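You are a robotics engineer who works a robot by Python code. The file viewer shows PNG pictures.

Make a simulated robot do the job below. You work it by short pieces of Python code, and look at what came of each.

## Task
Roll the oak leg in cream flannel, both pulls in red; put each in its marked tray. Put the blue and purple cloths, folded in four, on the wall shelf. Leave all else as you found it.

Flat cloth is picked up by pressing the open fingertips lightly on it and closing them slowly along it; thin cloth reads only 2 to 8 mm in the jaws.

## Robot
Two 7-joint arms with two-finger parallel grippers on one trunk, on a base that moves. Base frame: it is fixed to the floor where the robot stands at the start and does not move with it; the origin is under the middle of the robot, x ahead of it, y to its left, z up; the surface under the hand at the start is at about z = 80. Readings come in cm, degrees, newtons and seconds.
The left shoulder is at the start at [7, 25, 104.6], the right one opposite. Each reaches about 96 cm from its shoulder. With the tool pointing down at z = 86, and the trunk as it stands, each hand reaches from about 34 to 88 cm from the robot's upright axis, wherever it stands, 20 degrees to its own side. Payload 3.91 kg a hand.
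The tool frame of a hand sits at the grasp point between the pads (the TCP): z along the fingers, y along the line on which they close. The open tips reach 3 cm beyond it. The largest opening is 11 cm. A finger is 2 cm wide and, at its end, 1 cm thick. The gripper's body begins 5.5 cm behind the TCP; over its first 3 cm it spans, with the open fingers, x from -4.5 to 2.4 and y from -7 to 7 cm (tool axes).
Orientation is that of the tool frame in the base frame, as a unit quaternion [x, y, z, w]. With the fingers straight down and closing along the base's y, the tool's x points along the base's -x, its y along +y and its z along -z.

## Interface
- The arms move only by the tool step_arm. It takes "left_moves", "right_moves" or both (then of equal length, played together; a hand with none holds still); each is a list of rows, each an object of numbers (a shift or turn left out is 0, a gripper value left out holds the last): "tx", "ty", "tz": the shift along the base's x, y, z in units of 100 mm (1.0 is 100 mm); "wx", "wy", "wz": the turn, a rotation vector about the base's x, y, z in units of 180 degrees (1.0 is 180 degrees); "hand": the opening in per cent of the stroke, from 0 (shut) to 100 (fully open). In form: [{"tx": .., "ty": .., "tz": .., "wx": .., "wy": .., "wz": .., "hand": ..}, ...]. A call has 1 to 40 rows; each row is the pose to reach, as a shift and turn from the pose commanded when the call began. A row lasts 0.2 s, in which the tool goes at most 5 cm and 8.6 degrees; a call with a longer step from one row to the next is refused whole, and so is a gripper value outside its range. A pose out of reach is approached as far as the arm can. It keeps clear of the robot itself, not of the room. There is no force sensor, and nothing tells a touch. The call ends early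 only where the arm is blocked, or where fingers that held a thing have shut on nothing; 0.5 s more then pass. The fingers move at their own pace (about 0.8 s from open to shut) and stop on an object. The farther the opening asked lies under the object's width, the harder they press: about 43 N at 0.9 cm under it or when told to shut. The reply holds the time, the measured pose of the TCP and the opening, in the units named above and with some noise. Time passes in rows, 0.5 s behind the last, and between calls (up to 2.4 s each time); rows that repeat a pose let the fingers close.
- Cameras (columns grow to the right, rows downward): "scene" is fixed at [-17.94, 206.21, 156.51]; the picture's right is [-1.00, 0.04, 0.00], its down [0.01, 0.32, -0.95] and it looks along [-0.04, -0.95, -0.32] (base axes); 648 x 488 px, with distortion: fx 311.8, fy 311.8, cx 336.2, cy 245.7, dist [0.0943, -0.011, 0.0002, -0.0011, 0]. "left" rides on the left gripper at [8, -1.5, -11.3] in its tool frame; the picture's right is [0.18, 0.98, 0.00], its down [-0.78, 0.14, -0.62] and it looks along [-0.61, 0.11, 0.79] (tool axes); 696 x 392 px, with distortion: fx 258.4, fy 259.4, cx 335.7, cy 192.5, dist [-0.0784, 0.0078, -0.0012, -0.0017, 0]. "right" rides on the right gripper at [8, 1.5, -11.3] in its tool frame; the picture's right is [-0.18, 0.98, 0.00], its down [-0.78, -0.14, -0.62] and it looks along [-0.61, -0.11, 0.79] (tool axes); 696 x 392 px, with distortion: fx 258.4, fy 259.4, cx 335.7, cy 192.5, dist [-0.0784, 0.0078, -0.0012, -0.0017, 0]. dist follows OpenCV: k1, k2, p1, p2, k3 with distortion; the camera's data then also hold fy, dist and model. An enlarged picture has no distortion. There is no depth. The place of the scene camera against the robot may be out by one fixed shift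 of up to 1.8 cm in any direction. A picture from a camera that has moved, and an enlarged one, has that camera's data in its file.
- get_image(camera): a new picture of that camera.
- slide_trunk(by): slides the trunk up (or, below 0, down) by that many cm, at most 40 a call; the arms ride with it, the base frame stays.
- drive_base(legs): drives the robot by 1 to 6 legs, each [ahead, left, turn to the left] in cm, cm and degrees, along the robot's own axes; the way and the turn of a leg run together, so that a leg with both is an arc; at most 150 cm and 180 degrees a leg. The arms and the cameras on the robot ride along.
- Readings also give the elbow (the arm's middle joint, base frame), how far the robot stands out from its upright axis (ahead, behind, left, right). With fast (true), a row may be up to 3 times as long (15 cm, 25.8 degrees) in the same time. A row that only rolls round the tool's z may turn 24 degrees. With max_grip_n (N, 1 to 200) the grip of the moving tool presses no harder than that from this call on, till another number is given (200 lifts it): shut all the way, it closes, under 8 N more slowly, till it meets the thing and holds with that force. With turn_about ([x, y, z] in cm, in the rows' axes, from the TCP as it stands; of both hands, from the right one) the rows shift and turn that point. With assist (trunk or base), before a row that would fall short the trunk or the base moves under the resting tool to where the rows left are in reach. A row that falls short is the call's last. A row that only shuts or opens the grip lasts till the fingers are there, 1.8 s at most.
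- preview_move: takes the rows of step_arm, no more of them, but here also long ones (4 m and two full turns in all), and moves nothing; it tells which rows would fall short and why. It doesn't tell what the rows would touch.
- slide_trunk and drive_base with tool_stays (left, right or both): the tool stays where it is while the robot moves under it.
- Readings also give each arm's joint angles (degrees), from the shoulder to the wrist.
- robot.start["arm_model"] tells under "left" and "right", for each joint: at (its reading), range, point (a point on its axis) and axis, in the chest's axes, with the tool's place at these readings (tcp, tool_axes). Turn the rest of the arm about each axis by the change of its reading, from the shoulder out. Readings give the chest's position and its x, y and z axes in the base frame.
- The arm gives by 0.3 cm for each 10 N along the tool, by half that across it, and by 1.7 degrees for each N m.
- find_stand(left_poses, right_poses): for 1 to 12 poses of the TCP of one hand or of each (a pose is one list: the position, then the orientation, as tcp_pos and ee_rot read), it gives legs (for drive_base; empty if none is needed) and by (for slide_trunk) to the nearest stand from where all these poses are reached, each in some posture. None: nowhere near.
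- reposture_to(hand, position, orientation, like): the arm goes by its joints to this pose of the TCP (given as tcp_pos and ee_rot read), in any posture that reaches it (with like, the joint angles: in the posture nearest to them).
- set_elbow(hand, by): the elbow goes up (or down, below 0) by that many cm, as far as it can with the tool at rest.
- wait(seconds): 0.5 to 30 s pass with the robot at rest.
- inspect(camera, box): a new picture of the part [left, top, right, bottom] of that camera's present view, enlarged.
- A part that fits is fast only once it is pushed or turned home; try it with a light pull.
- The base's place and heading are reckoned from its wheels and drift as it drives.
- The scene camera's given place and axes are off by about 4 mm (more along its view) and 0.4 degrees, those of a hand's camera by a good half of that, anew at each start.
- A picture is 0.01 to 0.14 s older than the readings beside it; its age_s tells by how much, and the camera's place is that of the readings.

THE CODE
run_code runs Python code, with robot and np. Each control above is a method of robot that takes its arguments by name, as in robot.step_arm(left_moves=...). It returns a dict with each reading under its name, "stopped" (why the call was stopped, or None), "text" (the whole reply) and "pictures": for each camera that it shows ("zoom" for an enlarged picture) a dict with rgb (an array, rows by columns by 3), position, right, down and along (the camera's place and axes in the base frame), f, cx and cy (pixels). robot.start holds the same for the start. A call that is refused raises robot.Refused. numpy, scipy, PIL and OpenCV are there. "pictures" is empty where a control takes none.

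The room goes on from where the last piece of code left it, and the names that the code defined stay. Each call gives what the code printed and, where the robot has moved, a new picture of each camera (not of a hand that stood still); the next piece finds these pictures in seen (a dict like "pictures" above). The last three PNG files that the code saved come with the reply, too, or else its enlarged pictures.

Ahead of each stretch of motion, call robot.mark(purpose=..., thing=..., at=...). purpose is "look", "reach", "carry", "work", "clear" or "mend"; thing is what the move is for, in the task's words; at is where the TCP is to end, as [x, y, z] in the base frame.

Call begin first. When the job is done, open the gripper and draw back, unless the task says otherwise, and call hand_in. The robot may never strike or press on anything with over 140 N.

Request:
begin()

```text
The code runs in /workdir/runs/start0.
time_s: 0.0
left_tcp_pos: [38.88, 40.45, 96.27]
left_ee_rot: [-0.001, 1.0, 0.0, -0.006]
left_grip_width: 10.98
left_joint angles: [137.8, 84.0, -120.4, 129.0, 104.8, -100.8, 45.2]
left_elbow: [11.7, 64.6, 108.3]
right_tcp_pos: [57.85, 1.12, 104.94]
right_ee_rot: [0.001, 1.0, -0.005, 0.0]
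right_grip_width: 10.98
right_joint angles: [112.5, 14.1, -91.9, 83.6, -68.9, 96.4, -109.6]
right_elbow: [43.3, -32.8, 119.6]
trunk travel left (down, up): [-48.1, 45.9]
robot x, y, heading: [0.12, 0.3, -0.1]
stands out: [63.0, 29.0, 72.0, 39.0]
chest position: [0.34, 0.15, 104.56]
chest axes: [[1.0, 0.0, -0.0033], [0.0, 1.0, -0.0016], [0.0033, 0.0016, 1.0]]
at 0 s; pictures: scene, right, left
```

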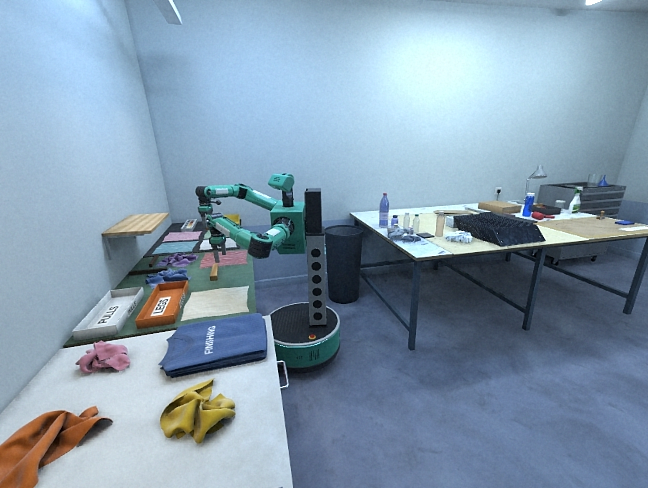

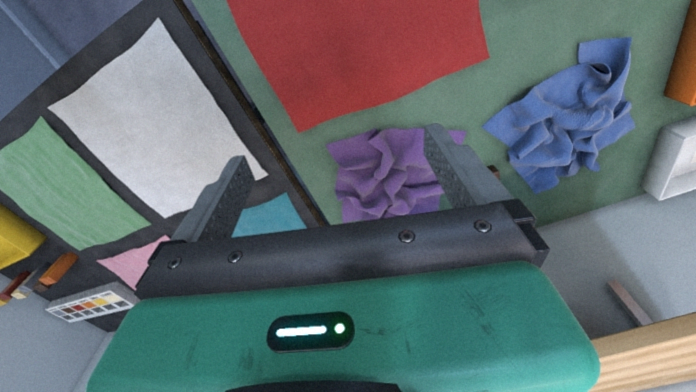

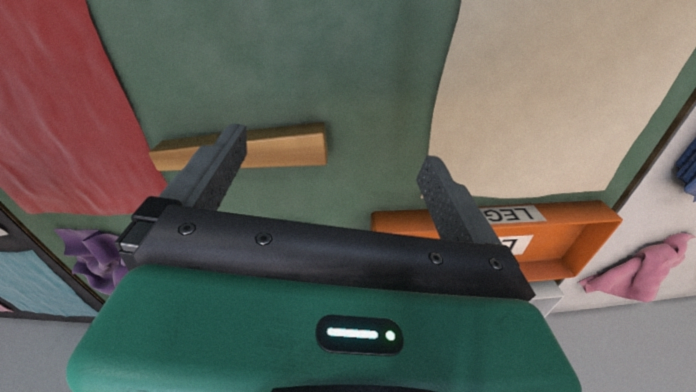

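```python
import numpy as np, cv2
from PIL import Image
print(robot.start.keys())
for k,v in robot.start.items():
    if k not in('pictures','text'): print(k,v)
for k,p in robot.start['pictures'].items():
    print(k,{a:b for a,b in p.items() if a!='rgb'})
r=robot.inspect(camera='scene',box=[60,190,300,370])
print(r['text'])
r=robot.inspect(camera='scene',box=[140,210,260,300])
print(r['text'])
```

```text
dict_keys(['stopped', 'text', 'time_s', 'left_tcp_pos', 'left_ee_rot', 'left_grip_width', 'left_joint angles', 'left_elbow', 'right_tcp_pos', 'right_ee_rot', 'right_grip_width', 'right_joint angles', 'right_elbow', 'trunk travel left (down, up)', 'robot x, y, heading', 'stands out', 'chest position', 'chest axes', 'pictures', 'arm_model'])
stopped None
time_s 0.0
left_tcp_pos [38.88, 40.45, 96.27]
left_ee_rot [-0.001, 1.0, 0.0, -0.006]
left_grip_width 10.98
left_joint angles [137.8, 84.0, -120.4, 129.0, 104.8, -100.8, 45.2]
left_elbow [11.7, 64.6, 108.3]
right_tcp_pos [57.85, 1.12, 104.94]
right_ee_rot [0.001, 1.0, -0.005, 0.0]
right_grip_width 10.98
right_joint angles [112.5, 14.1, -91.9, 83.6, -68.9, 96.4, -109.6]
right_elbow [43.3, -32.8, 119.6]
trunk travel left (down, up) [-48.1, 45.9]
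robot x, y, heading [0.12, 0.3, -0.1]
stands out [63.0, 29.0, 72.0, 39.0]
chest position [0.34, 0.15, 104.56]
chest axes [[1.0, 0.0, -0.0033], [0.0, 1.0, -0.0016], [0.0033, 0.0016, 1.0]]
arm_model {'left': {'at': [137.79, 83.99, -120.4, 129.04, 104.79, -100.83, 45.21], 'range': [[-66.0, 170.0], [-23.0, 147.0], [-147.0, 147.0], [2.0, 144.0], [-164.0, 164.0], [-115.0, 115.0], [-172.0, 172.0]], 'point': [[6.65, 17.27, 0.08], [6.65, 24.83, 0.1], [7.5, 36.76, 1.05], [11.36, 64.42, 3.87], [20.88, 57.6, 6.52], [38.34, 40.07, 11.09], [38.31, 40.09, 5.59]], 'axis': [[0.0, -1.0, -0.0016], [-0.7429, -0.0011, 0.6694], [-0.0701, -0.9944, -0.0794], [0.3038, 0.0545, -0.9512], [-0.6938, 0.6969, -0.1817], [-0.7088, -0.7054, 0.0015], [0.0055, -0.0034, 1.0]], 'slides': [False, False, False, False, False, False, False], 'tcp': [38.23, 40.14, -7.91], 'tool_axes': [[-1.0, -0.0012, 0.0055], [-0.0011, 1.0, 0.0034], [-0.0055, 0.0034, -1.0]]}, 'right': {'at': [112.54, 14.09, -91.91, 83.59, -68.95, 96.39, -109.64], 'range': [[-66.0, 170.0], [-23.0, 147.0], [-147.0, 147.0], [2.0, 144.0], [-164.0, 164.0], [-115.0, 115.0], [-172.0, 172.0]], 'point': [[6.65, -17.61, 0.03], [6.65, -25.17, 0.01], [17.39, -28.1, 4.51], [42.91, -32.99, 15.12], [48.61, -22.61, 17.11], [57.06, 0.94, 19.79], [57.09, 0.89, 14.29]], 'axis': [[0.0, -1.0, -0.0016], [0.3865, 0.0015, -0.9223], [0.8946, -0.2441, 0.3744], [-0.3788, 0.0308, 0.925], [0.3357, 0.936, 0.1063], [-0.941, 0.3384, -0.0083], [0.0061, -0.0076, -1.0]], 'slides': [False, False, False, False, False, False, False], 'tcp': [57.17, 0.79, 0.79], 'tool_axes': [[-1.0, 0.0025, -0.0061], [0.0025, 1.0, -0.0075], [0.0061, -0.0076, -1.0]]}}
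scene {'position': array([-17.94, 206.21, 156.51]), 'right': array([-0.9993,  0.0384,  0.    ]), 'down': array([ 0.0123,  0.3202, -0.9473]), 'along': array([-0.0363, -0.9466, -0.3205]), 'f': 311.8, 'cx': 336.2, 'cy': 245.7, 'fy': 311.8, 'dist': array([ 0.0943, -0.011 ,  0.0002, -0.0011,  0.    ]), 'model': 'radial', 'age_s': 0.085}
right {'position': array([ 49.84,   2.69, 116.25]), 'right': array([ 0.1805,  0.9835, -0.0119]), 'down': array([ 0.7757, -0.1349,  0.6166]), 'along': array([ 0.6047, -0.1206, -0.7872]), 'f': 258.4, 'cx': 335.7, 'cy': 192.5, 'fy': 259.4, 'dist': array([-0.0784,  0.0078, -0.0012, -0.0017,  0.    ]), 'model': 'radial', 'age_s': 0.091}
left {'position': array([ 30.99,  39.05, 107.67]), 'right': array([-0.1794,  0.9838,  0.0012]), 'down': array([0.7827, 0.142 , 0.606 ]), 'along': array([ 0.5959,  0.1096, -0.7955]), 'f': 258.4, 'cx': 335.7, 'cy': 192.5, 'fy': 259.4, 'dist': array([-0.0784,  0.0078, -0.0012, -0.0017,  0.    ]), 'model': 'radial', 'age_s': 0.102}
2.74 times; it has an f, cx and cy of its own
5.46 times; it has an f, cx and cy of its own
at 0 s; pictures: 002_zoom.png, 003_zoom.png
```

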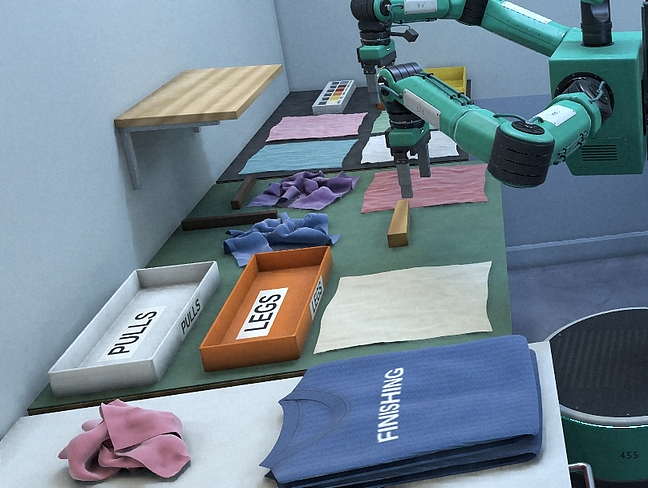

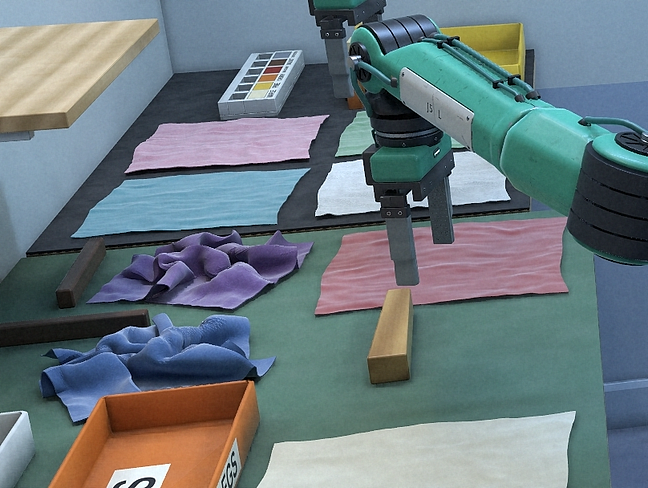

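```python
def ray(p,u,v):
    f=p['f']; fy=p.get('fy',f)
    pts=np.array([[[u,v]]],float)
    if 'dist' in p and p['dist'] is not None:
        K=np.array([[f,0,p['cx']],[0,fy,p['cy']],[0,0,1]])
        q=cv2.undistortPointsIter(pts,K,np.array(p['dist'],float),None,None,(cv2.TERM_CRITERIA_COUNT|cv2.TERM_CRITERIA_EPS,50,1e-9))[0,0]
    else: q=np.array([(u-p['cx'])/f,(v-p['cy'])/fy])
    d=q[0]*np.array(p['right'])+q[1]*np.array(p['down'])+np.array(p['along'])
    return np.array(p['position'],float),d/np.linalg.norm(d)
def onz(p,u,v,z=80):
    o,d=ray(p,u,v); return o+d*(z-o[2])/d[2]
def proj(p,X):
    X=np.atleast_2d(np.array(X,float))-p['position']
    c=np.stack([X@p['right'],X@p['down'],X@p['along']],-1)
    x=c[:,0]/c[:,2]; y=c[:,1]/c[:,2]
    if 'dist' in p and p['dist'] is not None:
        k1,k2,p1,p2,k3=p['dist']; r2=x*x+y*y; s=1+k1*r2+k2*r2**2+k3*r2**3
        x,y=x*s+2*p1*x*y+p2*(r2+2*x*x), y*s+p1*(r2+2*y*y)+2*p2*x*y
    out=np.stack([x*p['f']+p['cx'],y*p.get('fy',p['f'])+p['cy']],-1)
    out[(c[:,2]<=0.05)]=-1e4
    return out
def tri(*obs):
    A=np.zeros((3,3));b=np.zeros(3);R=[]
    for p,u,v in obs:
        o,d=ray(p,u,v);M=np.eye(3)-np.outer(d,d);A+=M;b+=M@o;R.append((o,M))
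    X=np.linalg.solve(A,b)
    return X,[float(np.linalg.norm(M@(X-o))) for o,M in R]
from PIL import ImageDraw
def ortho(p,x0,x1,y0,y1,z=80,s=8,name=None,grid=5):
    # picture: up=+x, left=+y
    H=int((x1-x0)*s);W=int((y1-y0)*s)
    xs=x1-(np.arange(H)+.5)/s; ys=y1-(np.arange(W)+.5)/s
    X,Y=np.meshgrid(xs,ys,indexing='ij')
    P=np.stack([X.ravel(),Y.ravel(),np.full(X.size,z)],-1)
    uv=proj(p,P).reshape(H,W,2).astype(np.float32)
    Pc=P-p['position']; c=Pc@p['along']; rr=np.hypot(Pc@p['right'],Pc@p['down'])/np.maximum(c,1e-6)
    uv[(rr>2.2).reshape(H,W)]=-1e4
    im=cv2.remap(np.ascontiguousarray(p['rgb']),uv[...,0],uv[...,1],cv2.INTER_CUBIC)
    if name:
        I=Image.fromarray(im);d=ImageDraw.Draw(I,'RGBA')
        if grid:
            for x in range(int(np.ceil(x0/grid)*grid),int(x1)+1,grid):
                d.line([(0,(x1-x)*s),(W,(x1-x)*s)],fill=(255,255,255,60 if x%10 else 110));d.text((2,(x1-x)*s),str(x),fill=(255,255,0,255))
            for y in range(int(np.ceil(y0/grid)*grid),int(y1)+1,grid):
                d.line([((y1-y)*s,0),((y1-y)*s,H)],fill=(255,255,255,60 if y%10 else 110));d.text(((y1-y)*s+2,2),str(y),fill=(255,255,0,255))
        I.save(name)
    return im
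np.set_printoptions(precision=2,suppress=True,linewidth=160)
S0=robot.start['pictures']
z1=robot.inspect(camera='scene',box=[60,230,270,360])['pictures']['zoom']
print({a:b for a,b in z1.items() if a!='rgb'})
ortho(z1,10,110,-45,105,s=7,name='o_scene.png')
ortho(S0['right'],10,110,-70,80,s=7,name='o_r.png')
ortho(S0['left'],10,110,-35,115,s=7,name='o_l.png')
```

```text
{'position': array([-17.94, 206.21, 156.51]), 'right': array([-1.  ,  0.04,  0.  ]), 'down': array([ 0.01,  0.32, -0.95]), 'along': array([-0.04, -0.95, -0.32]), 'f': 1037.4, 'cx': 864.4, 'cy': 82.7, 'age_s': 0.085}
at 0 s; pictures: o_scene.png, o_r.png, o_l.png
```

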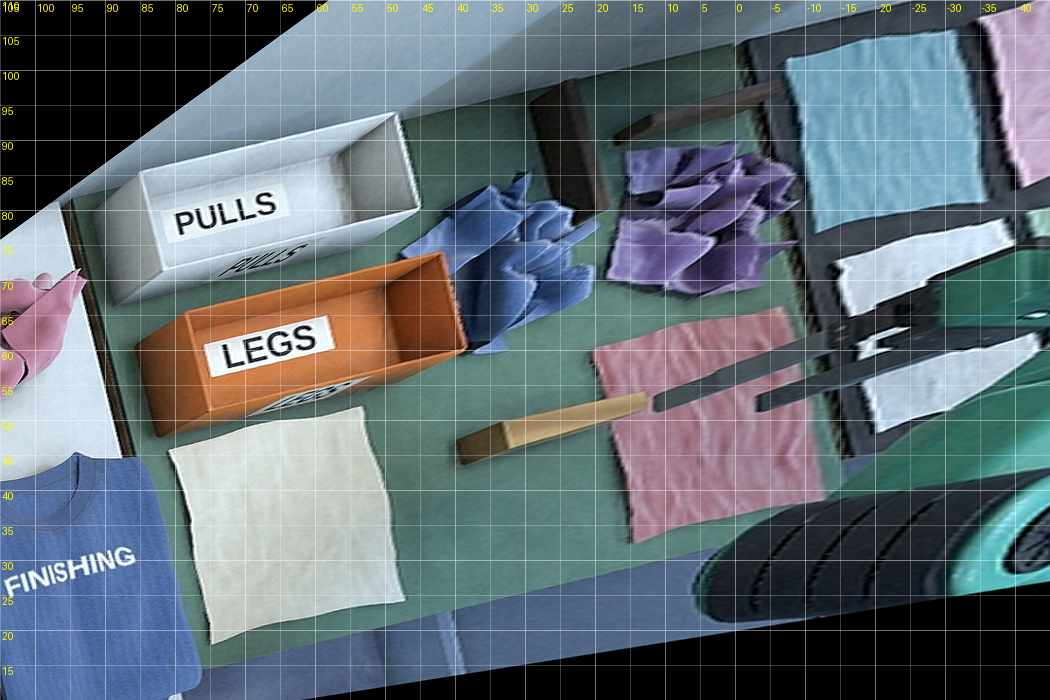

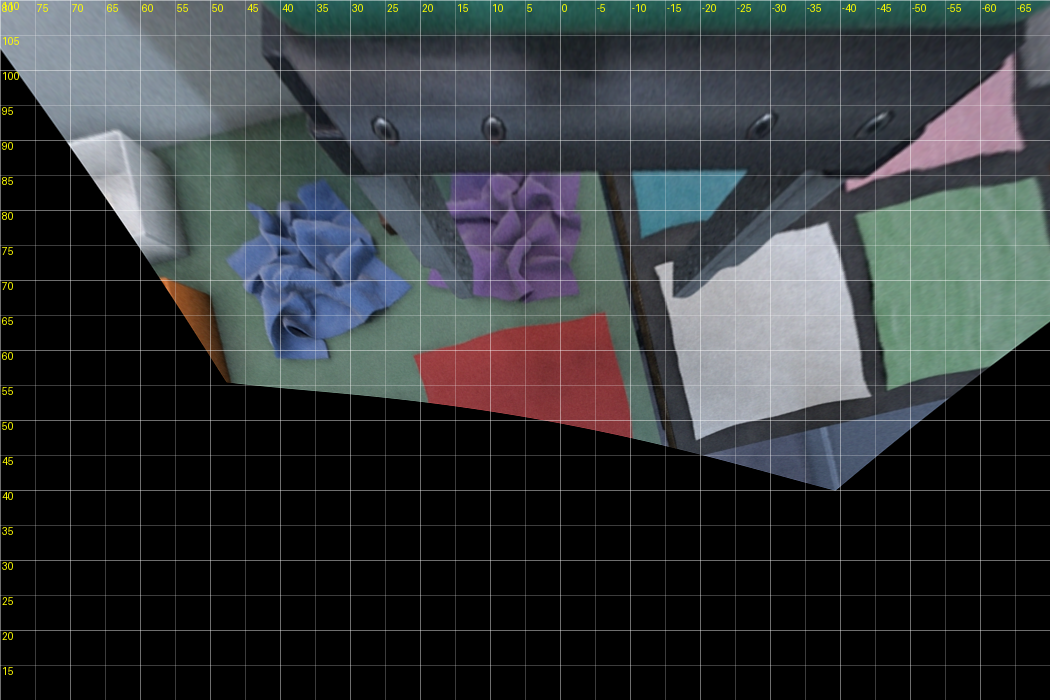

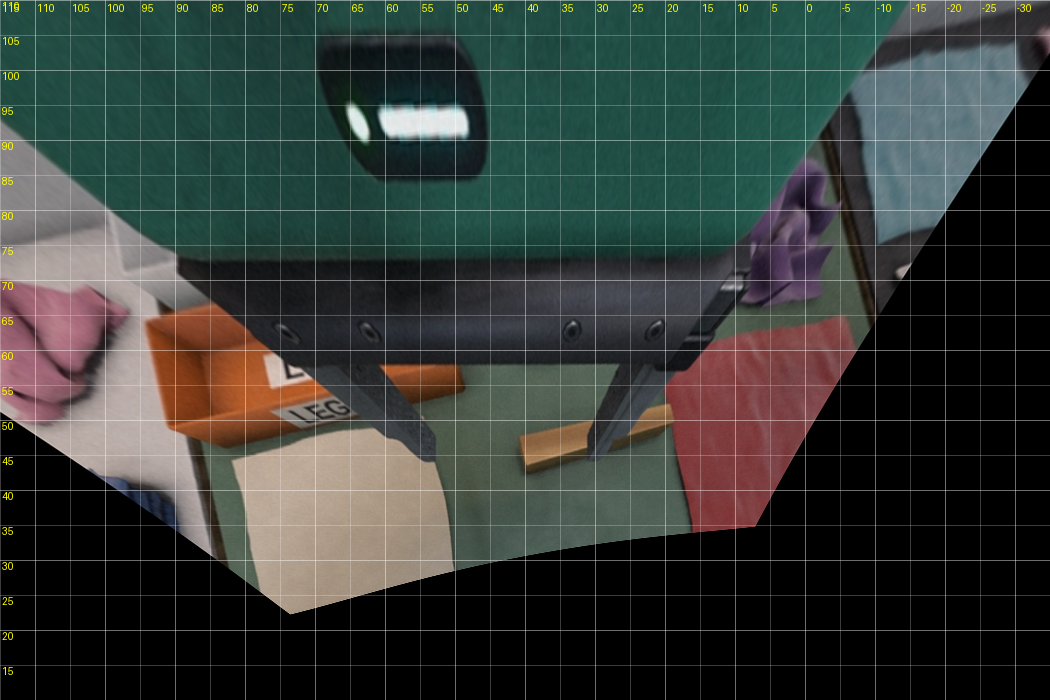

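```python
za=robot.inspect(camera='scene',box=[120,240,228,321])['pictures']['zoom']
zb=robot.inspect(camera='right',box=[0,200,200,340])['pictures']['zoom']
zc=robot.inspect(camera='right',box=[300,20,660,230])['pictures']['zoom']
```

```text
at 0 s; pictures: 005_zoom.png, 006_zoom.png, 007_zoom.png
```

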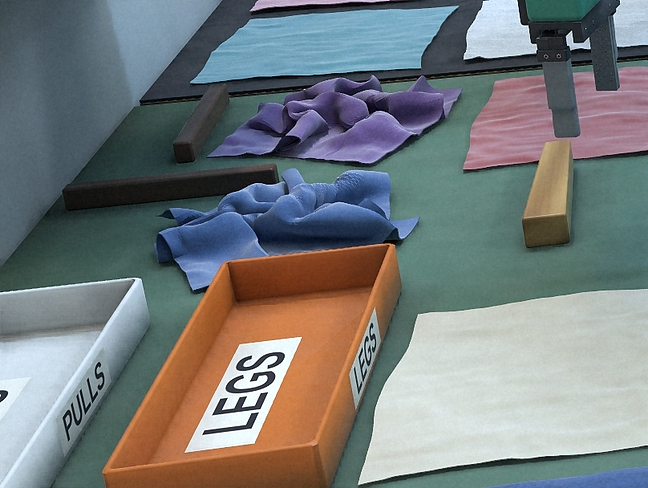

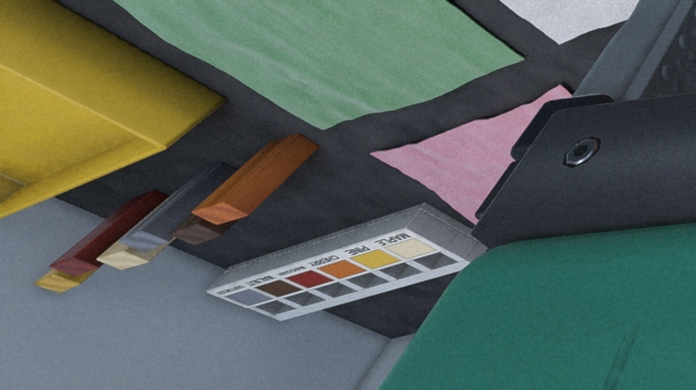

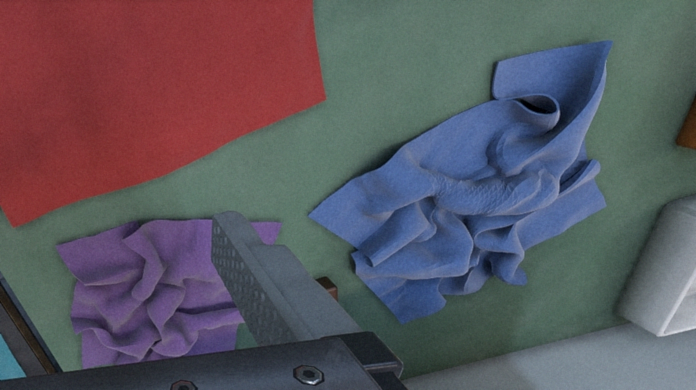

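```python
zd=robot.inspect(camera='scene',box=[90,195,198,276])['pictures']['zoom']
ze=robot.inspect(camera='left',box=[130,80,370,215])['pictures']['zoom']
zf=robot.inspect(camera='scene',box=[65,265,195,362])['pictures']['zoom']
```

```text
at 0 s; pictures: 008_zoom.png, 009_zoom.png, 010_zoom.png
```

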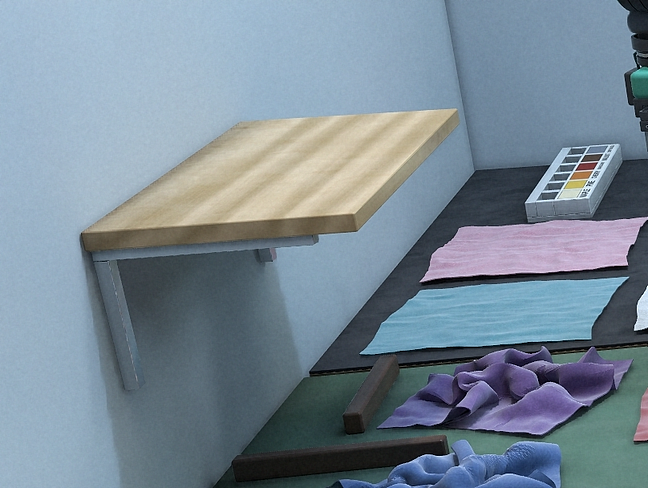

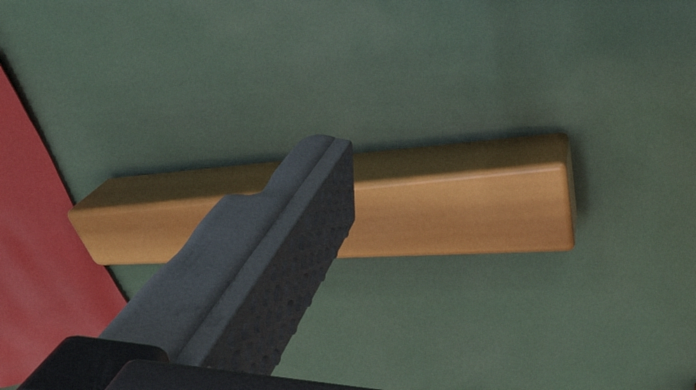

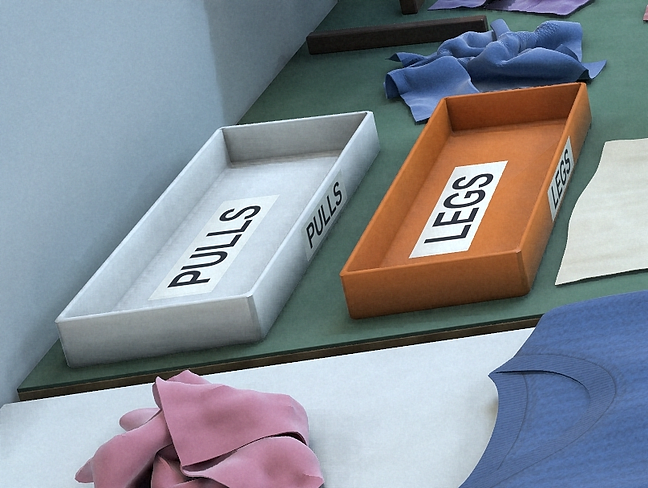

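```python
# table edges
print('far right corner',onz(za,139,103),onz(zd,309,375))
print('far left corner',onz(zf,18,388))
a=onz(zd,309,375);b=onz(zf,18,388)
print('angle',np.degrees(np.arctan2(-(b-a)[0],(b-a)[1])))
TH=np.radians(12.8)
U=np.array([np.cos(TH),np.sin(TH),0]);V=np.array([-np.sin(TH),np.cos(TH),0]);Z=np.array([0,0,1.])
def T(X): X=np.array(X,float); return np.array([X@U,X@V,X[2]])
def B(u,v,z): return u*U+v*V+z*Z
print(T(a),T(b))
# triangulate corners
print('red far left', tri((za,463,168),(zc,326,99)))
print('red far right', tri((za,495,80),(zc,14,227)))
print('cream far left', tri((za,359,483),(S0['left'],606,192)))
print('leg thick bottom near', tri((za,569,242),(ze,568,134)))
print('leg thick top near', tri((za,567,214),(ze,565,163)))
print('leg thick top far', tri((za,523,218),(ze,574,249)))
print('leg thin top near', tri((za,570,140),(ze,70,211)))
print('leg thin top far', tri((za,545,141),(ze,97,263)))
for n,pp in dict(pull1=[(65,209),(279,192)],pull2=[(175,162),(193,161),(229,101)],legbot=[(525,246),(569,242)]).items():
    print(n,[T(onz(za,*q)) for q in pp])
for h in (2,2.2,2.5):
  for n,pp in dict(pull1=[(63,191),(277,170),(275,164),(68,184)],pull2=[(173,143),(191,142),(227,84),(211,84)]).items():
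    print(h,n,[T(onz(za,*q,z=80+h)) for q in pp])
# shelf: back edge on wall plane
def onu(p,u,v,U0):
    o,d=ray(p,u,v); return o+d*(U0-o@U)/(d@U)
for U0 in (100.5,101.5,102.5):
    s1=onu(zd,81,233,U0); s2=onu(zd,240,122,U0); s1b=onu(zd,84,251,U0)
    print(U0,T(s1),T(s2),T(s1b),T(onz(zd,354,214,s1[2])),T(onz(zd,457,109,s1[2])), 'brk',T(onu(zd,125,390,U0)))
for n,pp in dict(legs=[(351,318),(528,293),(592,122)],pulls=[(69,367),(262,341),(380,150)]).items():
    print(n,[T(onz(zf,*q)) for q in pp])
for h in (4,4.5,5):
  for n,pp in dict(legs=[(340,274),(521,250),(585,82),(443,97)],pulls=[(56,320),(253,295),(372,111),(220,127)]).items():
    print(h,n,[T(onz(zf,*q,z=80+h)) for q in pp])
```

```text
far right corner [103.75  -0.55  80.  ] [103.52  -0.19  80.  ]
far left corner [81.62 94.59 80.  ]
angle 13.008834863404168
[100.9  -23.12  80.  ] [100.55  74.16  80.  ]
red far left (array([59.47, 21.  , 80.27]), [0.3003611000397162, 0.30036110003970884])
red far right (array([65.72, -6.2 , 80.11]), [0.28701671050007255, 0.28701671050006594])
cream far left (array([44.66, 82.07, 80.55]), [0.3873164489841208, 0.3873164489841364])
leg thick bottom near (array([42.62, 39.94, 80.34]), [0.43526479604321533, 0.4352647960432155])
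leg thick top near (array([42.53, 39.9 , 83.19]), [0.38153616027056525, 0.38153616027056764])
leg thick top far (array([46.25, 40.82, 83.18]), [0.4428547319885786, 0.44285473198856673])
leg thin top near (array([48.12, 21.02, 83.1 ]), [0.43542069110480147, 0.4354206911048183])
leg thin top far (array([50.5 , 21.46, 83.14]), [0.4672159481427923, 0.4672159481428046])
pull1 [array([99.54,  7.36, 80.  ]), array([80.13,  8.22, 80.  ])]
pull2 [array([92.37, -3.2 , 80.  ]), array([90.63, -3.01, 80.  ]), array([ 91.38, -21.59,  80.  ])]
legbot [array([54.89, 28.19, 80.  ]), array([50.96, 28.32, 80.  ])]
2 pull1 [array([99.28,  7.61, 82.  ]), array([80.2 ,  7.23, 82.  ]), array([80.75,  5.46, 82.  ]), array([99.37,  5.79, 82.  ])]
2 pull2 [array([92.31, -3.53, 82.  ]), array([90.57, -3.35, 82.  ]), array([ 91.29, -21.72,  82.  ]), array([ 93.04, -22.19,  82.  ])]
2.2 pull1 [array([99.09,  8.14, 82.2 ]), array([80.06,  7.76, 82.2 ]), array([80.61,  5.99, 82.2 ]), array([99.18,  6.32, 82.2 ])]
2.2 pull2 [array([92.14, -2.97, 82.2 ]), array([90.4, -2.8, 82.2]), array([ 91.12, -21.11,  82.2 ]), array([ 92.87, -21.58,  82.2 ])]
2.5 pull1 [array([98.8 ,  8.94, 82.5 ]), array([79.85,  8.56, 82.5 ]), array([80.4,  6.8, 82.5]), array([98.89,  7.13, 82.5 ])]
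2.5 pull2 [array([91.88, -2.13, 82.5 ]), array([90.15, -1.96, 82.5 ]), array([ 90.87, -20.2 ,  82.5 ]), array([ 92.61, -20.66,  82.5 ])]
100.5 [100.5   24.8  110.37] [100.5  -16.93 110.51] [100.5   25.04 108.85] [ 79.75  24.31 110.37] [ 80.07 -18.36 110.37] brk [100.5   23.61  95.69]
101.5 [101.5   22.3  109.74] [101.5  -20.   109.87] [101.5   22.55 108.19] [ 80.46  21.81 109.74] [ 80.79 -21.45 109.74] brk [101.5   21.1   94.85]
102.5 [102.5   19.81 109.1 ] [102.5  -23.07 109.24] [102.5   20.06 107.53] [ 81.18  19.31 109.1 ] [ 81.5  -24.54 109.1 ] brk [102.5   18.59  94.01]
legs [array([78.14, 70.02, 80.  ]), array([64.45, 69.69, 80.  ]), array([64.53, 35.3 , 80.  ])]
pulls [array([97.96, 71.96, 80.  ]), array([84.23, 71.88, 80.  ]), array([84.51, 36.6 , 80.  ])]
4 legs [array([78.41, 69.51, 84.  ]), array([64.5 , 69.24, 84.  ]), array([64.92, 33.71, 84.  ]), array([78.61, 33.86, 84.  ])]
4 pulls [array([98.25, 71.28, 84.  ]), array([84.32, 71.25, 84.  ]), array([84.81, 35.63, 84.  ]), array([98.48, 35.73, 84.  ])]
4.5 legs [array([78.06, 70.44, 84.5 ]), array([64.25, 70.18, 84.5 ]), array([64.66, 34.89, 84.5 ]), array([78.26, 35.04, 84.5 ])]
4.5 pulls [array([97.77, 72.21, 84.5 ]), array([83.94, 72.17, 84.5 ]), array([84.42, 36.8 , 84.5 ]), array([97.99, 36.9 , 84.5 ])]
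5 legs [array([77.71, 71.38, 85.  ]), array([64.  , 71.12, 85.  ]), array([64.41, 36.07, 85.  ]), array([77.92, 36.22, 85.  ])]
5 pulls [array([97.29, 73.13, 85.  ]), array([83.55, 73.09, 85.  ]), array([84.03, 37.97, 85.  ]), array([97.51, 38.07, 85.  ])]
at 0 s; pictures: none, as the robot has not moved
```

```python
from scipy.spatial.transform import Rotation as Rot, Slerp
from scipy.optimize import least_squares
TH=np.radians(13.0)
U=np.array([np.cos(TH),np.sin(TH),0]);V=np.array([-np.sin(TH),np.cos(TH),0])
AM=robot.start['arm_model']
def fk(h,q,full=False):
    m=AM[h];R=np.eye(3);t=np.zeros(3);pts=[]
    for i in range(7):
        p=np.array(m['point'][i]);a=np.array(m['axis'][i]);a=a/np.linalg.norm(a)
        pts.append(R@p+t)
        Ri=Rot.from_rotvec(a*np.radians(q[i]-m['at'][i])).as_matrix()
        t=R@(p-Ri@p)+t;R=R@Ri
    P=R@np.array(m['tcp'])+t;Rt=R@np.array(m['tool_axes']).T
    return (P,Rt,np.array(pts)) if full else (P,Rt)
def ik(h,P,Rt,q0,w=0.002):
    lo,hi=np.array(AM[h]['range']).T;q0=np.clip(np.array(q0,float),lo+1e-3,hi-1e-3)
    def f(q):
        p,r=fk(h,q);return np.r_[p-P,Rot.from_matrix(r@Rt.T).as_rotvec()*30,w*(q-q0)]
    s=least_squares(f,q0,bounds=(lo,hi));e=f(s.x)
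    return s.x,np.linalg.norm(e[:6])
R0=Rot.from_quat([0,1,0,0])
def ori(yaw=0,pu=0,pv=0):
    # table frame: tool down, turned by yaw about z; then tips leaned toward +u by pu and toward +v by pv
    return Rot.from_rotvec(U*np.radians(pv))*Rot.from_rotvec(-V*np.radians(pu))*Rot.from_rotvec(Z*(TH+np.radians(yaw)))*R0
print(ori(0,30,0).apply([0,0,1]),ori(0,0,30).apply([0,0,1]),ori(-90).apply([1,0,0]))
def chest_ik(h,bu,bv,cz,u,v,z,R,q0,head=0):
    Rb=Rot.from_rotvec(Z*(TH+np.radians(head))).as_matrix()
    P=Rb.T@(B(u,v,z)-B(bu,bv,cz));q,e=ik(h,P,Rb.T@R.as_matrix(),q0)
    return q,e,fk(h,q,True)[2][3]+[0,0,cz]
qL=robot.start['left_joint angles'];qR=robot.start['right_joint angles']
for h,q0,sg in(('left',qL,1),('right',qR,-1)):
  for yaw in (0,-45,-90,45,90):
    for u in (35,50,62):
        q,e,el=chest_ik(h,-10,54,104.6,u,54+sg*8,83,ori(yaw),q0)
        print(h,yaw,u,np.round(q),round(e,2),np.round(el))
print([T(onz(S0['scene'],*p)) for p in [(270,315),(290,488),(256,312),(254,262)]])
```

```text
[ 0.49  0.11 -0.87] [-0.11  0.49 -0.87] [-0.22  0.97  0.  ]
left 0 35 [ 106.   29. -112.  120.   96.  -71.   87.] 0.0 [ 41.  43. 114.]
left 0 50 [ 103.   24. -113.   93.  102.  -73.   65.] 0.0 [ 43.  39. 113.]
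left 0 62 [  99.   14. -112.   64.  107.  -77.   46.] 0.0 [ 46.  33. 110.]
left -45 35 [ 105.   30. -111.  120.   95.  -72.   42.] 0.0 [ 41.  43. 113.]
left -45 50 [ 102.   24. -111.   93.  101.  -74.   20.] 0.0 [ 43.  40. 112.]
left -45 62 [  98.   14. -110.   64.  105.  -78.    1.] 0.0 [ 46.  33. 109.]
left -90 35 [ 104.   30. -110.  120.   95.  -72.   -3.] 0.0 [ 41.  43. 113.]
left -90 50 [ 101.   25. -109.   93.  100.  -75.  -25.] 0.0 [ 43.  40. 111.]
left -90 62 [  97.   15. -108.   64.  103.  -79.  -43.] 0.0 [ 46.  33. 109.]
left 45 35 [ 107.   29. -114.  120.   96.  -70.  132.] 0.0 [ 41.  43. 115.]
left 45 50 [ 105.   23. -115.   93.  104.  -71.  109.] 0.0 [ 43.  39. 114.]
left 45 62 [ 100.   13. -115.   64.  109.  -75.   91.] 0.0 [ 46.  32. 111.]
left 90 35 [ 124.   19. -133.  120.  109.  -50.  172.] 0.0 [ 39.  36. 125.]
left 90 50 [ 108.   22. -119.   93.  107.  -68.  154.] 0.0 [ 43.  38. 115.]
left 90 62 [ 102.   13. -118.   64.  113.  -73.  135.] 0.0 [ 45.  32. 112.]
right 0 35 [  97.   31. -103.  120.  -89.   79.  -92.] 0.0 [ 42. -44. 109.]
right 0 50 [  96.   25. -103.   93.  -84.   80. -114.] 0.0 [ 43. -41. 108.]
right 0 62 [  94.   15. -102.   63.  -81.   82. -133.] 0.0 [ 46. -34. 107.]
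right -45 35 [  98.   31. -103.  120.  -88.   79.  -47.] 0.0 [ 42. -44. 109.]
right -45 50 [  98.   25. -105.   93.  -83.   79.  -69.] 0.0 [ 43. -40. 109.]
right -45 62 [  95.   15. -104.   63.  -80.   81.  -88.] 0.0 [ 46. -34. 108.]
right -90 35 [  98.   31. -104.  120.  -88.   78.   -2.] 0.0 [ 42. -44. 109.]
right -90 50 [  99.   25. -107.   93.  -82.   77.  -24.] 0.0 [ 43. -40. 110.]
right -90 62 [  96.   14. -107.   63.  -78.   79.  -43.] 0.0 [ 46. -33. 108.]
right 45 35 [  97.   31. -102.  120.  -89.   80. -137.] 0.0 [ 42. -44. 109.]
right 45 50 [  96.   25. -102.   93.  -85.   81. -159.] 0.0 [ 43. -41. 108.]
right 45 62 [  90.   17.  -94.   68.  -90.   86. -172.] 1.79 [ 46. -35. 104.]
right 90 35 [ 104.   28. -111.  124.  -90.   73. -172.] 3.4 [ 42. -42. 113.]
right 90 50 [ 116.   17. -130.  109.  -90.   52. -172.] 10.67 [ 42. -35. 121.]
right 90 62 [ 120.    6. -146.   97.  -90.   34. -172.] 15.95 [ 42. -28. 123.]
[array([25.02, 74.64, 80.  ]), array([ 25.11, 150.84,  80.  ]), array([31.09, 70.15, 80.  ]), array([30.68,  4.87, 80.  ])]
at 0 s; pictures: none, as the robot has not moved
```

```python
from scipy.interpolate import PchipInterpolator
CMD={};LAST={'r':robot.start}
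def sync(r,hands=('left','right')):
    for h in hands: CMD[h]=[np.array(r[h+'_tcp_pos'],float),Rot.from_quat(r[h+'_ee_rot'])]
sync(robot.start);HAND={'left':100.,'right':100.}
def rep(r):
    LAST['r']=r
    s='t=%.1f stopped=%s'%(r['time_s'],r['stopped'])
    for h in('left','right'):
        P=np.array(r[h+'_tcp_pos']);e=(Rot.from_quat(r[h+'_ee_rot'])*CMD[h][1].inv()).as_rotvec(degrees=True)
        s+='\n %s uvz=%s err=%s rot_err=%s w=%.2f q=%s'%(h,T(P),T(P-CMD[h][0]),np.round(T(e),1),r[h+'_grip_width'],np.round(r[h+'_joint angles']).astype(int))
    print(s)
def plan(left=None,right=None,v=3.5,w=7.5,n=None,smooth=True):
    # waypoints: (uvz or None, Rot or None, opening cm or None); v cm/row (number or list per segment)
    W={}
    for h,wp in(('left',left),('right',right)):
        if wp is None: continue
        P=[CMD[h][0]];R=[CMD[h][1]];H=[HAND[h]]
        for p,r,g in wp:
            P.append(P[-1] if p is None else B(*p));R.append(R[-1] if r is None else r);H.append(H[-1] if g is None else min(100,g/11*100))
        W[h]=(np.array(P),R,np.array(H))
    k=len(next(iter(W.values()))[0])-1
    vs=v if hasattr(v,'__len__') else [v]*k
    N=[]
    for i in range(k):
        m=1
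        for P,R,H in W.values():
            d=(R[i].inv()*R[i+1]).as_rotvec(degrees=True)
            m=max(m,np.linalg.norm(P[i+1]-P[i])/vs[i],np.linalg.norm(d)/w)
        N.append(int(np.ceil(m-1e-6)) if (n is None or n[i] is None) else n[i])
    while True:
        ts=np.r_[0,np.cumsum(N)];tt=np.arange(1,ts[-1]+1);out={};bad=None
        for h,(P,R,H) in W.items():
            pp=PchipInterpolator(ts,P)(tt) if (smooth and k>1) else np.stack([np.interp(tt,ts,P[:,j]) for j in range(3)],-1)
            rr=Slerp(ts,Rot.concatenate(R))(tt);hh=np.interp(tt,ts,H)
            st=np.linalg.norm(np.diff(np.vstack([P[0],pp]),axis=0),axis=1)
            if st.max()>4.9: bad=np.searchsorted(ts,np.argmax(st)+1)-1
            out[h]=(pp,rr,hh)
        if bad is None: return out
        N[bad]+=1
def rows(out,a,b):
    kw={}
    for h,(pp,rr,hh) in out.items():
        L=[]
        for i in range(a,min(b,len(pp))):
            d=(pp[i]-CMD[h][0])/10;wv=(rr[i]*CMD[h][1].inv()).as_rotvec()/np.pi
            L.append(dict(tx=float(d[0]),ty=float(d[1]),tz=float(d[2]),wx=float(wv[0]),wy=float(wv[1]),wz=float(wv[2]),hand=float(np.clip(hh[i],0,100))))
        kw[h+'_moves']=L
    return kw
def run(out,quiet=False,**kw):
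    n=len(next(iter(out.values()))[0])
    for a in range(0,n,40):
        r=robot.step_arm(**rows(out,a,a+40),**kw);i=min(a+40,n)-1
        for h,(pp,rr,hh) in out.items(): CMD[h]=[pp[i].copy(),rr[i]];HAND[h]=float(hh[i])
        if r['stopped']:
            print('STOPPED',r['text']);rep(r);sync(r,out.keys());raise RuntimeError('stopped')
    if not quiet: rep(r)
    LAST['r']=r
    return r
def go(left=None,right=None,v=3.5,w=7.5,n=None,smooth=True,**kw): return run(plan(left,right,v,w,n,smooth),**kw)
def pv(left=None,right=None,v=3.5,w=7.5,n=None,smooth=True):
    o=plan(left,right,v,w,n,smooth);print('rows',len(next(iter(o.values()))[0]));print(robot.preview_move(**rows(o,0,40))['text'])
def mark(p,t,uvz): robot.mark(purpose=p,thing=t,at=[float(x) for x in B(*uvz)])
def orthoT(p,u0,u1,v0,v1,z=80,s=16,name=None,grid=5,marks=()):
    H=int((u1-u0)*s);W=int((v1-v0)*s)
    us=u1-(np.arange(H)+.5)/s; vs=v1-(np.arange(W)+.5)/s
    A,C=np.meshgrid(us,vs,indexing='ij')
    P=A.reshape(-1,1)*U+C.reshape(-1,1)*V+z*Z
    uv=proj(p,P).reshape(H,W,2).astype(np.float32)
    Pc=P-p['position']; c=Pc@p['along']; rr=np.hypot(Pc@p['right'],Pc@p['down'])/np.maximum(c,1e-6)
    uv[(rr>2.2).reshape(H,W)]=-1e4
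    im=cv2.remap(np.ascontiguousarray(p['rgb']),uv[...,0],uv[...,1],cv2.INTER_CUBIC)
    I=Image.fromarray(im);d=ImageDraw.Draw(I,'RGBA')
    if grid:
        for x in range(int(np.ceil(u0/grid)*grid),int(u1)+1,grid):
            d.line([(0,(u1-x)*s),(W,(u1-x)*s)],fill=(255,255,255,60 if x%10 else 110));d.text((2,(u1-x)*s),str(x),fill=(255,255,0,255))
        for y in range(int(np.ceil(v0/grid)*grid),int(v1)+1,grid):
            d.line([((v1-y)*s,0),((v1-y)*s,H)],fill=(255,255,255,60 if y%10 else 110));d.text(((v1-y)*s+2,2),str(y),fill=(255,255,0,255))
    for m in marks:
        x=(v1-m[1])*s;y=(u1-m[0])*s;d.ellipse([x-3,y-3,x+3,y+3],outline=(255,0,255,255))
    if name: I.save(name)
    return I
print('floor',[T(onz(S0['scene'],*p,z=0)) for p in [(411,348),(345,303),(360,280)]],T(onz(S0['scene'],417,257,75)))
print(T([46.85,30.8,83]))
mark('reach','oak leg',(52.6,19.5,83.6))
r=go(left=[((52.6,19.5,92),ori(-88.6),7.5)])
```

```text
floor [array([-83.33,  17.17,   0.  ]), array([-53.5 , -64.37,   0.  ]), array([ -86.35, -112.16,   -0.  ])] [-84.64  12.93  75.  ]
[52.58 19.47 83.  ]
t=3.3 stopped=None
 left uvz=[52.46 19.39 92.09] err=[-0.14 -0.11  0.09] rot_err=[ 0.1 -0.1 -0. ] w=7.49 q=[ 124   63 -119  123  103  -84  -20]
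 right uvz=[ 56.63 -11.91 104.95] err=[0.01 0.01 0.01] rot_err=[-0.1  0.1 -0. ] w=10.98 q=[ 113   14  -92   84  -69   96 -110]
at 3 s; pictures: scene, left
```

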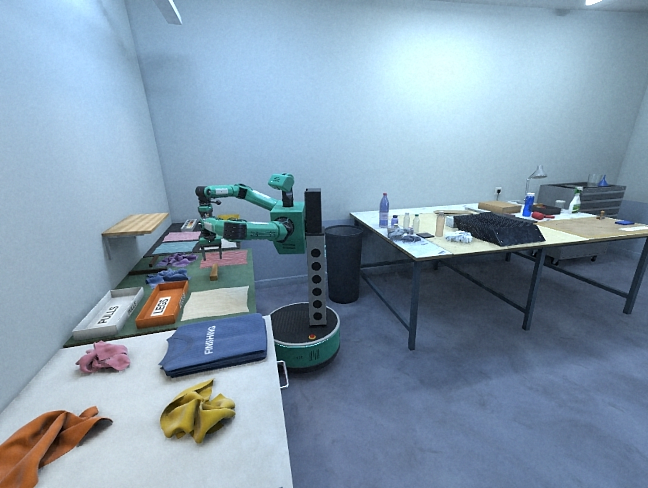

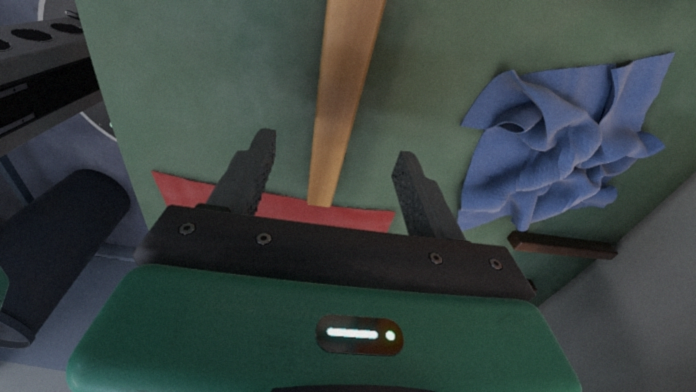

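```python
L1=seen['left']
orthoT(L1,25,100,0,45,z=83,s=12,name='a.png',marks=[(52.6,19.5)])
zl=robot.inspect(camera='left',box=[440,30,696,280])['pictures']['zoom']
print(T(onz(L1,307,204,83)),T(onz(L1,331,207,83)),T(onz(L1,327,0,83)),T(onz(L1,386,0,83)))
X,e=tri((L1,394,211),(zc,326,99));print(T(X),e)
X,e=tri((L1,674,53),(zc,607,206));print(T(X),e)
X,e=tri((L1,307,204),(ze,70,211));print(T(X),e)
X,e=tri((L1,331,207),(ze,97,263));print(T(X),e)
zs=robot.inspect(camera='scene',box=[170,215,260,283])['pictures']['zoom']
```

```text
[51.42  9.71 83.  ] [53.94  9.81 83.  ] [50.29 27.22 83.  ] [54.06 28.04 83.  ]
[62.6   7.45 79.22] [0.12256893040557984, 0.12256893040559223]
[83.16 31.71 78.82] [0.1512904715150859, 0.15129047151509423]
[51.43  9.35 82.53] [0.034490179181988365, 0.03449017918198822]
[54.07  9.02 82.15] [0.03904404571370529, 0.03904404571370383]
at 3 s; pictures: a.png
```

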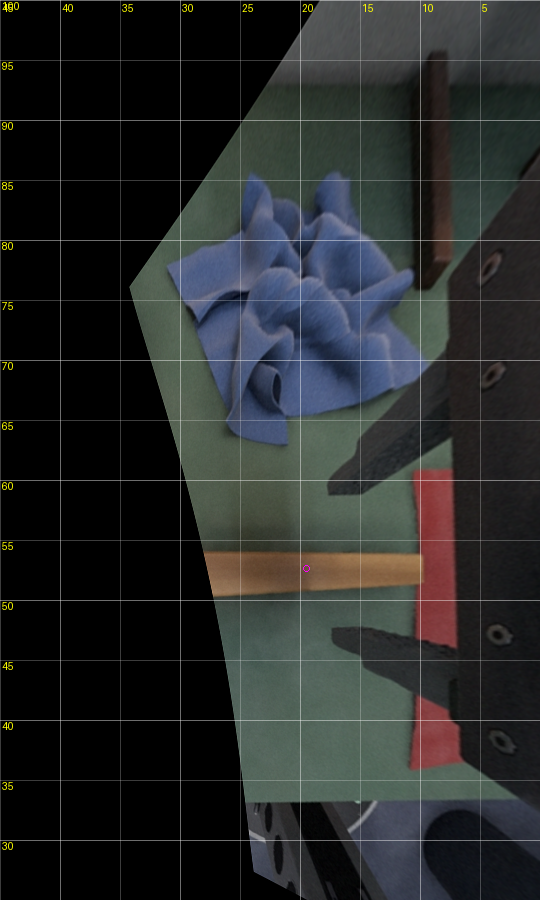

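```python
mark('reach','oak leg',(52.6,19.8,83.4))
r=go(left=[((52.6,19.8,83.4),None,6.5)],v=2.5)
r=go(left=[(None,None,0)],max_grip_n=20)
mark('carry','oak leg',(45.9,55.5,83.8))
r=go(left=[((52,22,89),None,None),((47.5,46,92),None,None),((45.9,55.5,90),ori(-90),None)],v=3.5)
```

```text
t=4.6 stopped=None
 left uvz=[52.46 19.73 83.45] err=[-0.14 -0.07  0.05] rot_err=[-0.1  0.2 -0. ] w=6.50 q=[ 116   63 -124  124   94  -75  -19]
 right uvz=[ 56.63 -11.9  104.95] err=[0.01 0.02 0.01] rot_err=[-0.1  0.1 -0. ] w=10.98 q=[ 113   14  -92   84  -69   96 -110]
t=7.0 stopped=None
 left uvz=[52.49 19.72 83.45] err=[-0.11 -0.08  0.05] rot_err=[-0.2  0.  -0.1] w=3.31 q=[ 116   63 -124  124   94  -75  -19]
 right uvz=[ 56.63 -11.91 104.95] err=[0.01 0.01 0.01] rot_err=[-0.1  0.1 -0. ] w=10.98 q=[ 113   14  -92   84  -69   96 -110]
t=10.3 stopped=None
 left uvz=[45.77 55.43 90.04] err=[-0.13 -0.07  0.04] rot_err=[-0.1  0.2  0.2] w=3.31 q=[ 111  110  -97  112   88 -104  -75]
 right uvz=[ 56.66 -11.94 104.93] err=[ 0.04 -0.02 -0.01] rot_err=[-0.1  0.1 -0. ] w=10.98 q=[ 112   14  -92   83  -69   96 -110]
at 10 s; pictures: scene, left
```

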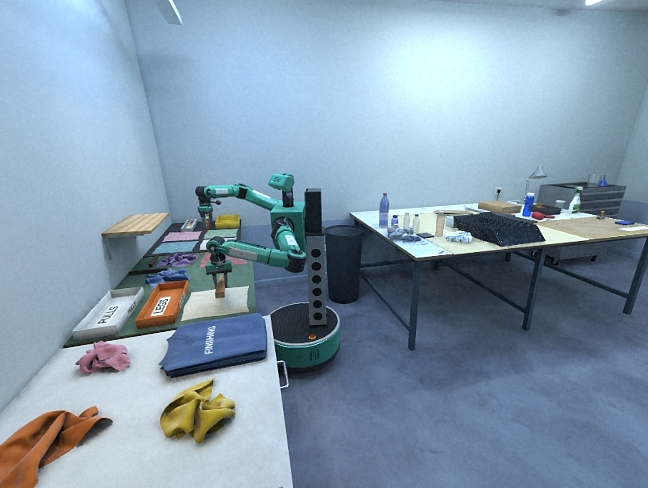

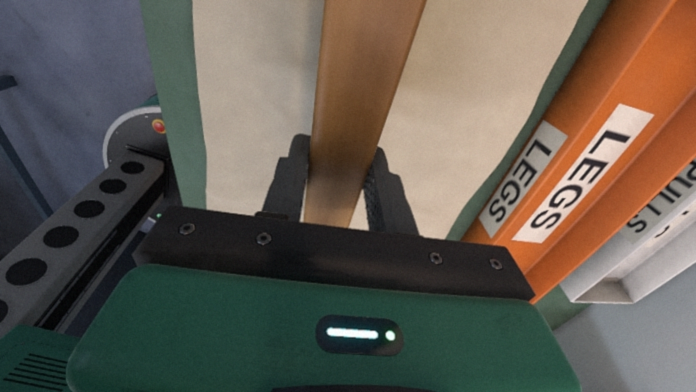

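```python
L2=seen['left']
A=orthoT(L2,25,85,35,75,z=80,s=14)
zs=robot.inspect(camera='scene',box=[160,250,268,331])['pictures']['zoom']
Bm=orthoT(zs,25,85,35,75,z=80,s=14)
def side(ims,name):
    W=sum(i.width for i in ims);H=max(i.height for i in ims);O=Image.new('RGB',(W,H));x=0
    for i in ims: O.paste(i,(x,0));x+=i.width
    O.save(name)
side([A,Bm],'a.png');Image.fromarray(zs['rgb']).save('b.png')
```

```text
at 10 s; pictures: a.png, b.png
```

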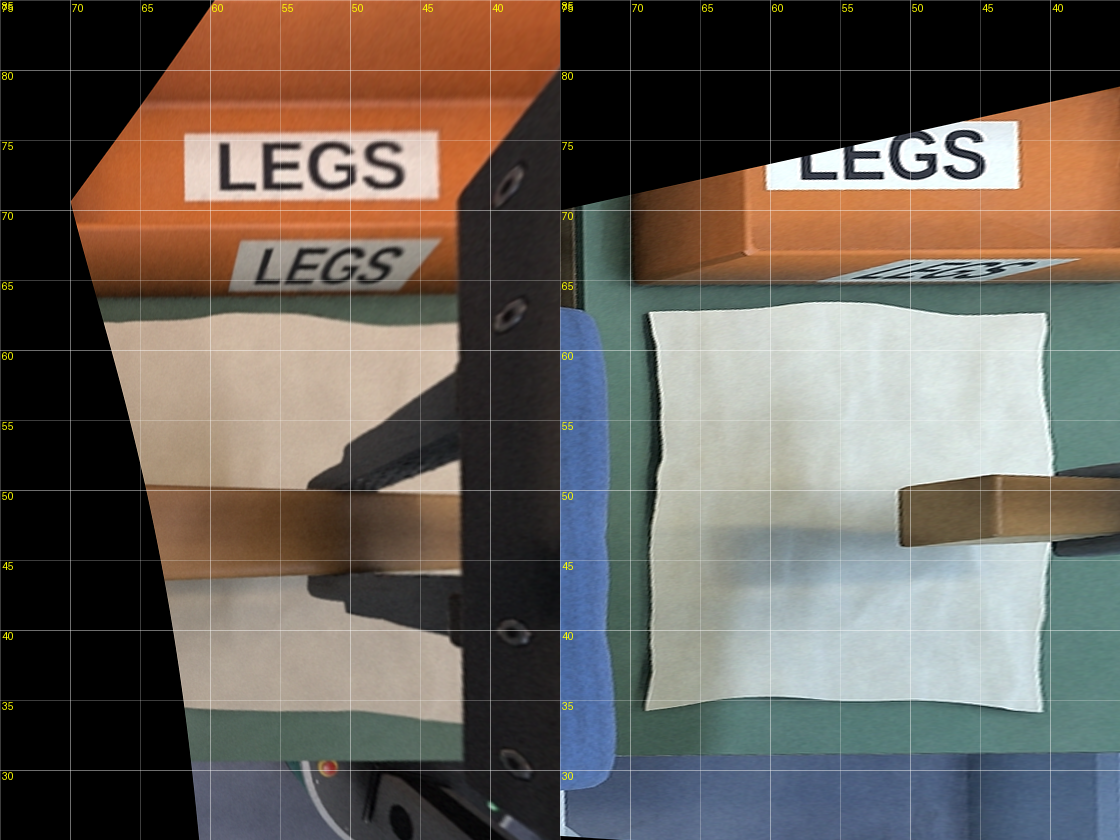

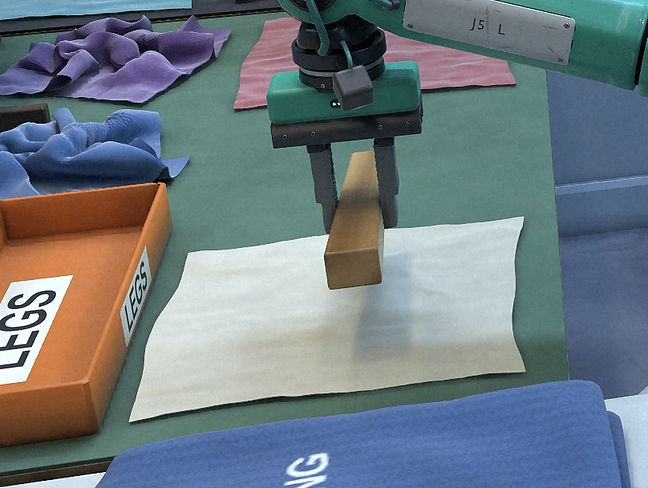

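```python
mark('carry','oak leg',(46.0,55.9,83.65))
r=go(left=[((46.0,55.9,83.65),None,None)],v=2.0)
mark('clear','oak leg',(46.0,55.9,88))
r=go(left=[(None,None,5.0)])
mark('reach','cream flannel',(35.3,63.2,89))
r=go(left=[((45.8,56.1,88.2),None,None),((35.3,63.2,90),None,5.5)])
q1=np.array(r['right_joint angles'])
Rr=ori(77);Pr=np.array([43.5,-12,92])
q2,e=ik('right',Pr-[0.3,0.15,104.56],Rr.as_matrix(),[97,30,-105,115,95,-75,0]);print(q2,e)
for s in np.linspace(0,1,9):
    p,R_,pts=fk('right',q1+(q2-q1)*s,True);print(T(p+[0,0,104.56]),R_[:,2])
```

```text
t=11.6 stopped=None
 left uvz=[45.92 55.85 83.68] err=[-0.08 -0.05  0.03] rot_err=[-0.3  0.2  0.2] w=3.31 q=[ 109  112 -105  111   85  -95  -76]
 right uvz=[ 56.63 -11.92 104.94] err=[ 0.01 -0.    0.  ] rot_err=[-0.1  0.1 -0. ] w=10.98 q=[ 112   14  -92   84  -69   96 -110]
t=12.2 stopped=None
 left uvz=[45.88 55.82 83.76] err=[-0.12 -0.08  0.11] rot_err=[ 0.1  0.1 -0.3] w=5.02 q=[ 109  112 -105  112   84  -95  -77]
 right uvz=[ 56.63 -11.91 104.95] err=[0.01 0.01 0.01] rot_err=[-0.1  0.1 -0. ] w=10.98 q=[ 112   14  -92   84  -69   96 -110]
t=14.1 stopped=None
 left uvz=[35.18 63.1  90.07] err=[-0.12 -0.1   0.07] rot_err=[-0.2  0.  -0.3] w=5.32 q=[ 93 126 -84 112  92 -99 -91]
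 right uvz=[ 56.64 -11.9  104.95] err=[0.02 0.03 0.01] rot_err=[-0.1  0.1 -0. ] w=10.98 q=[ 112   14  -92   83  -69   96 -110]
[107.95  38.67 -99.08 124.77 103.   -84.12  -5.71] 0.0001789125719096677
[ 55.98 -12.1  105.37] [ 0.   -0.01 -1.  ]
[ 52.1   -4.16 106.11] [-0.23  0.44 -0.87]
[ 49.98   1.29 110.7 ] [-0.33  0.78 -0.54]
[ 51.41   2.9  115.67] [-0.2   0.96 -0.18]
[ 55.47   0.83 117.11] [ 0.12  0.99 -0.01]
[ 58.85  -3.79 113.06] [ 0.45  0.88 -0.14]
[ 57.88  -9.56 104.85] [ 0.57  0.66 -0.48]
[ 50.85 -15.58  96.41] [ 0.4   0.36 -0.85]
[ 39.36 -21.56  92.  ] [ 0.  0. -1.]
at 14 s; pictures: scene, left
```

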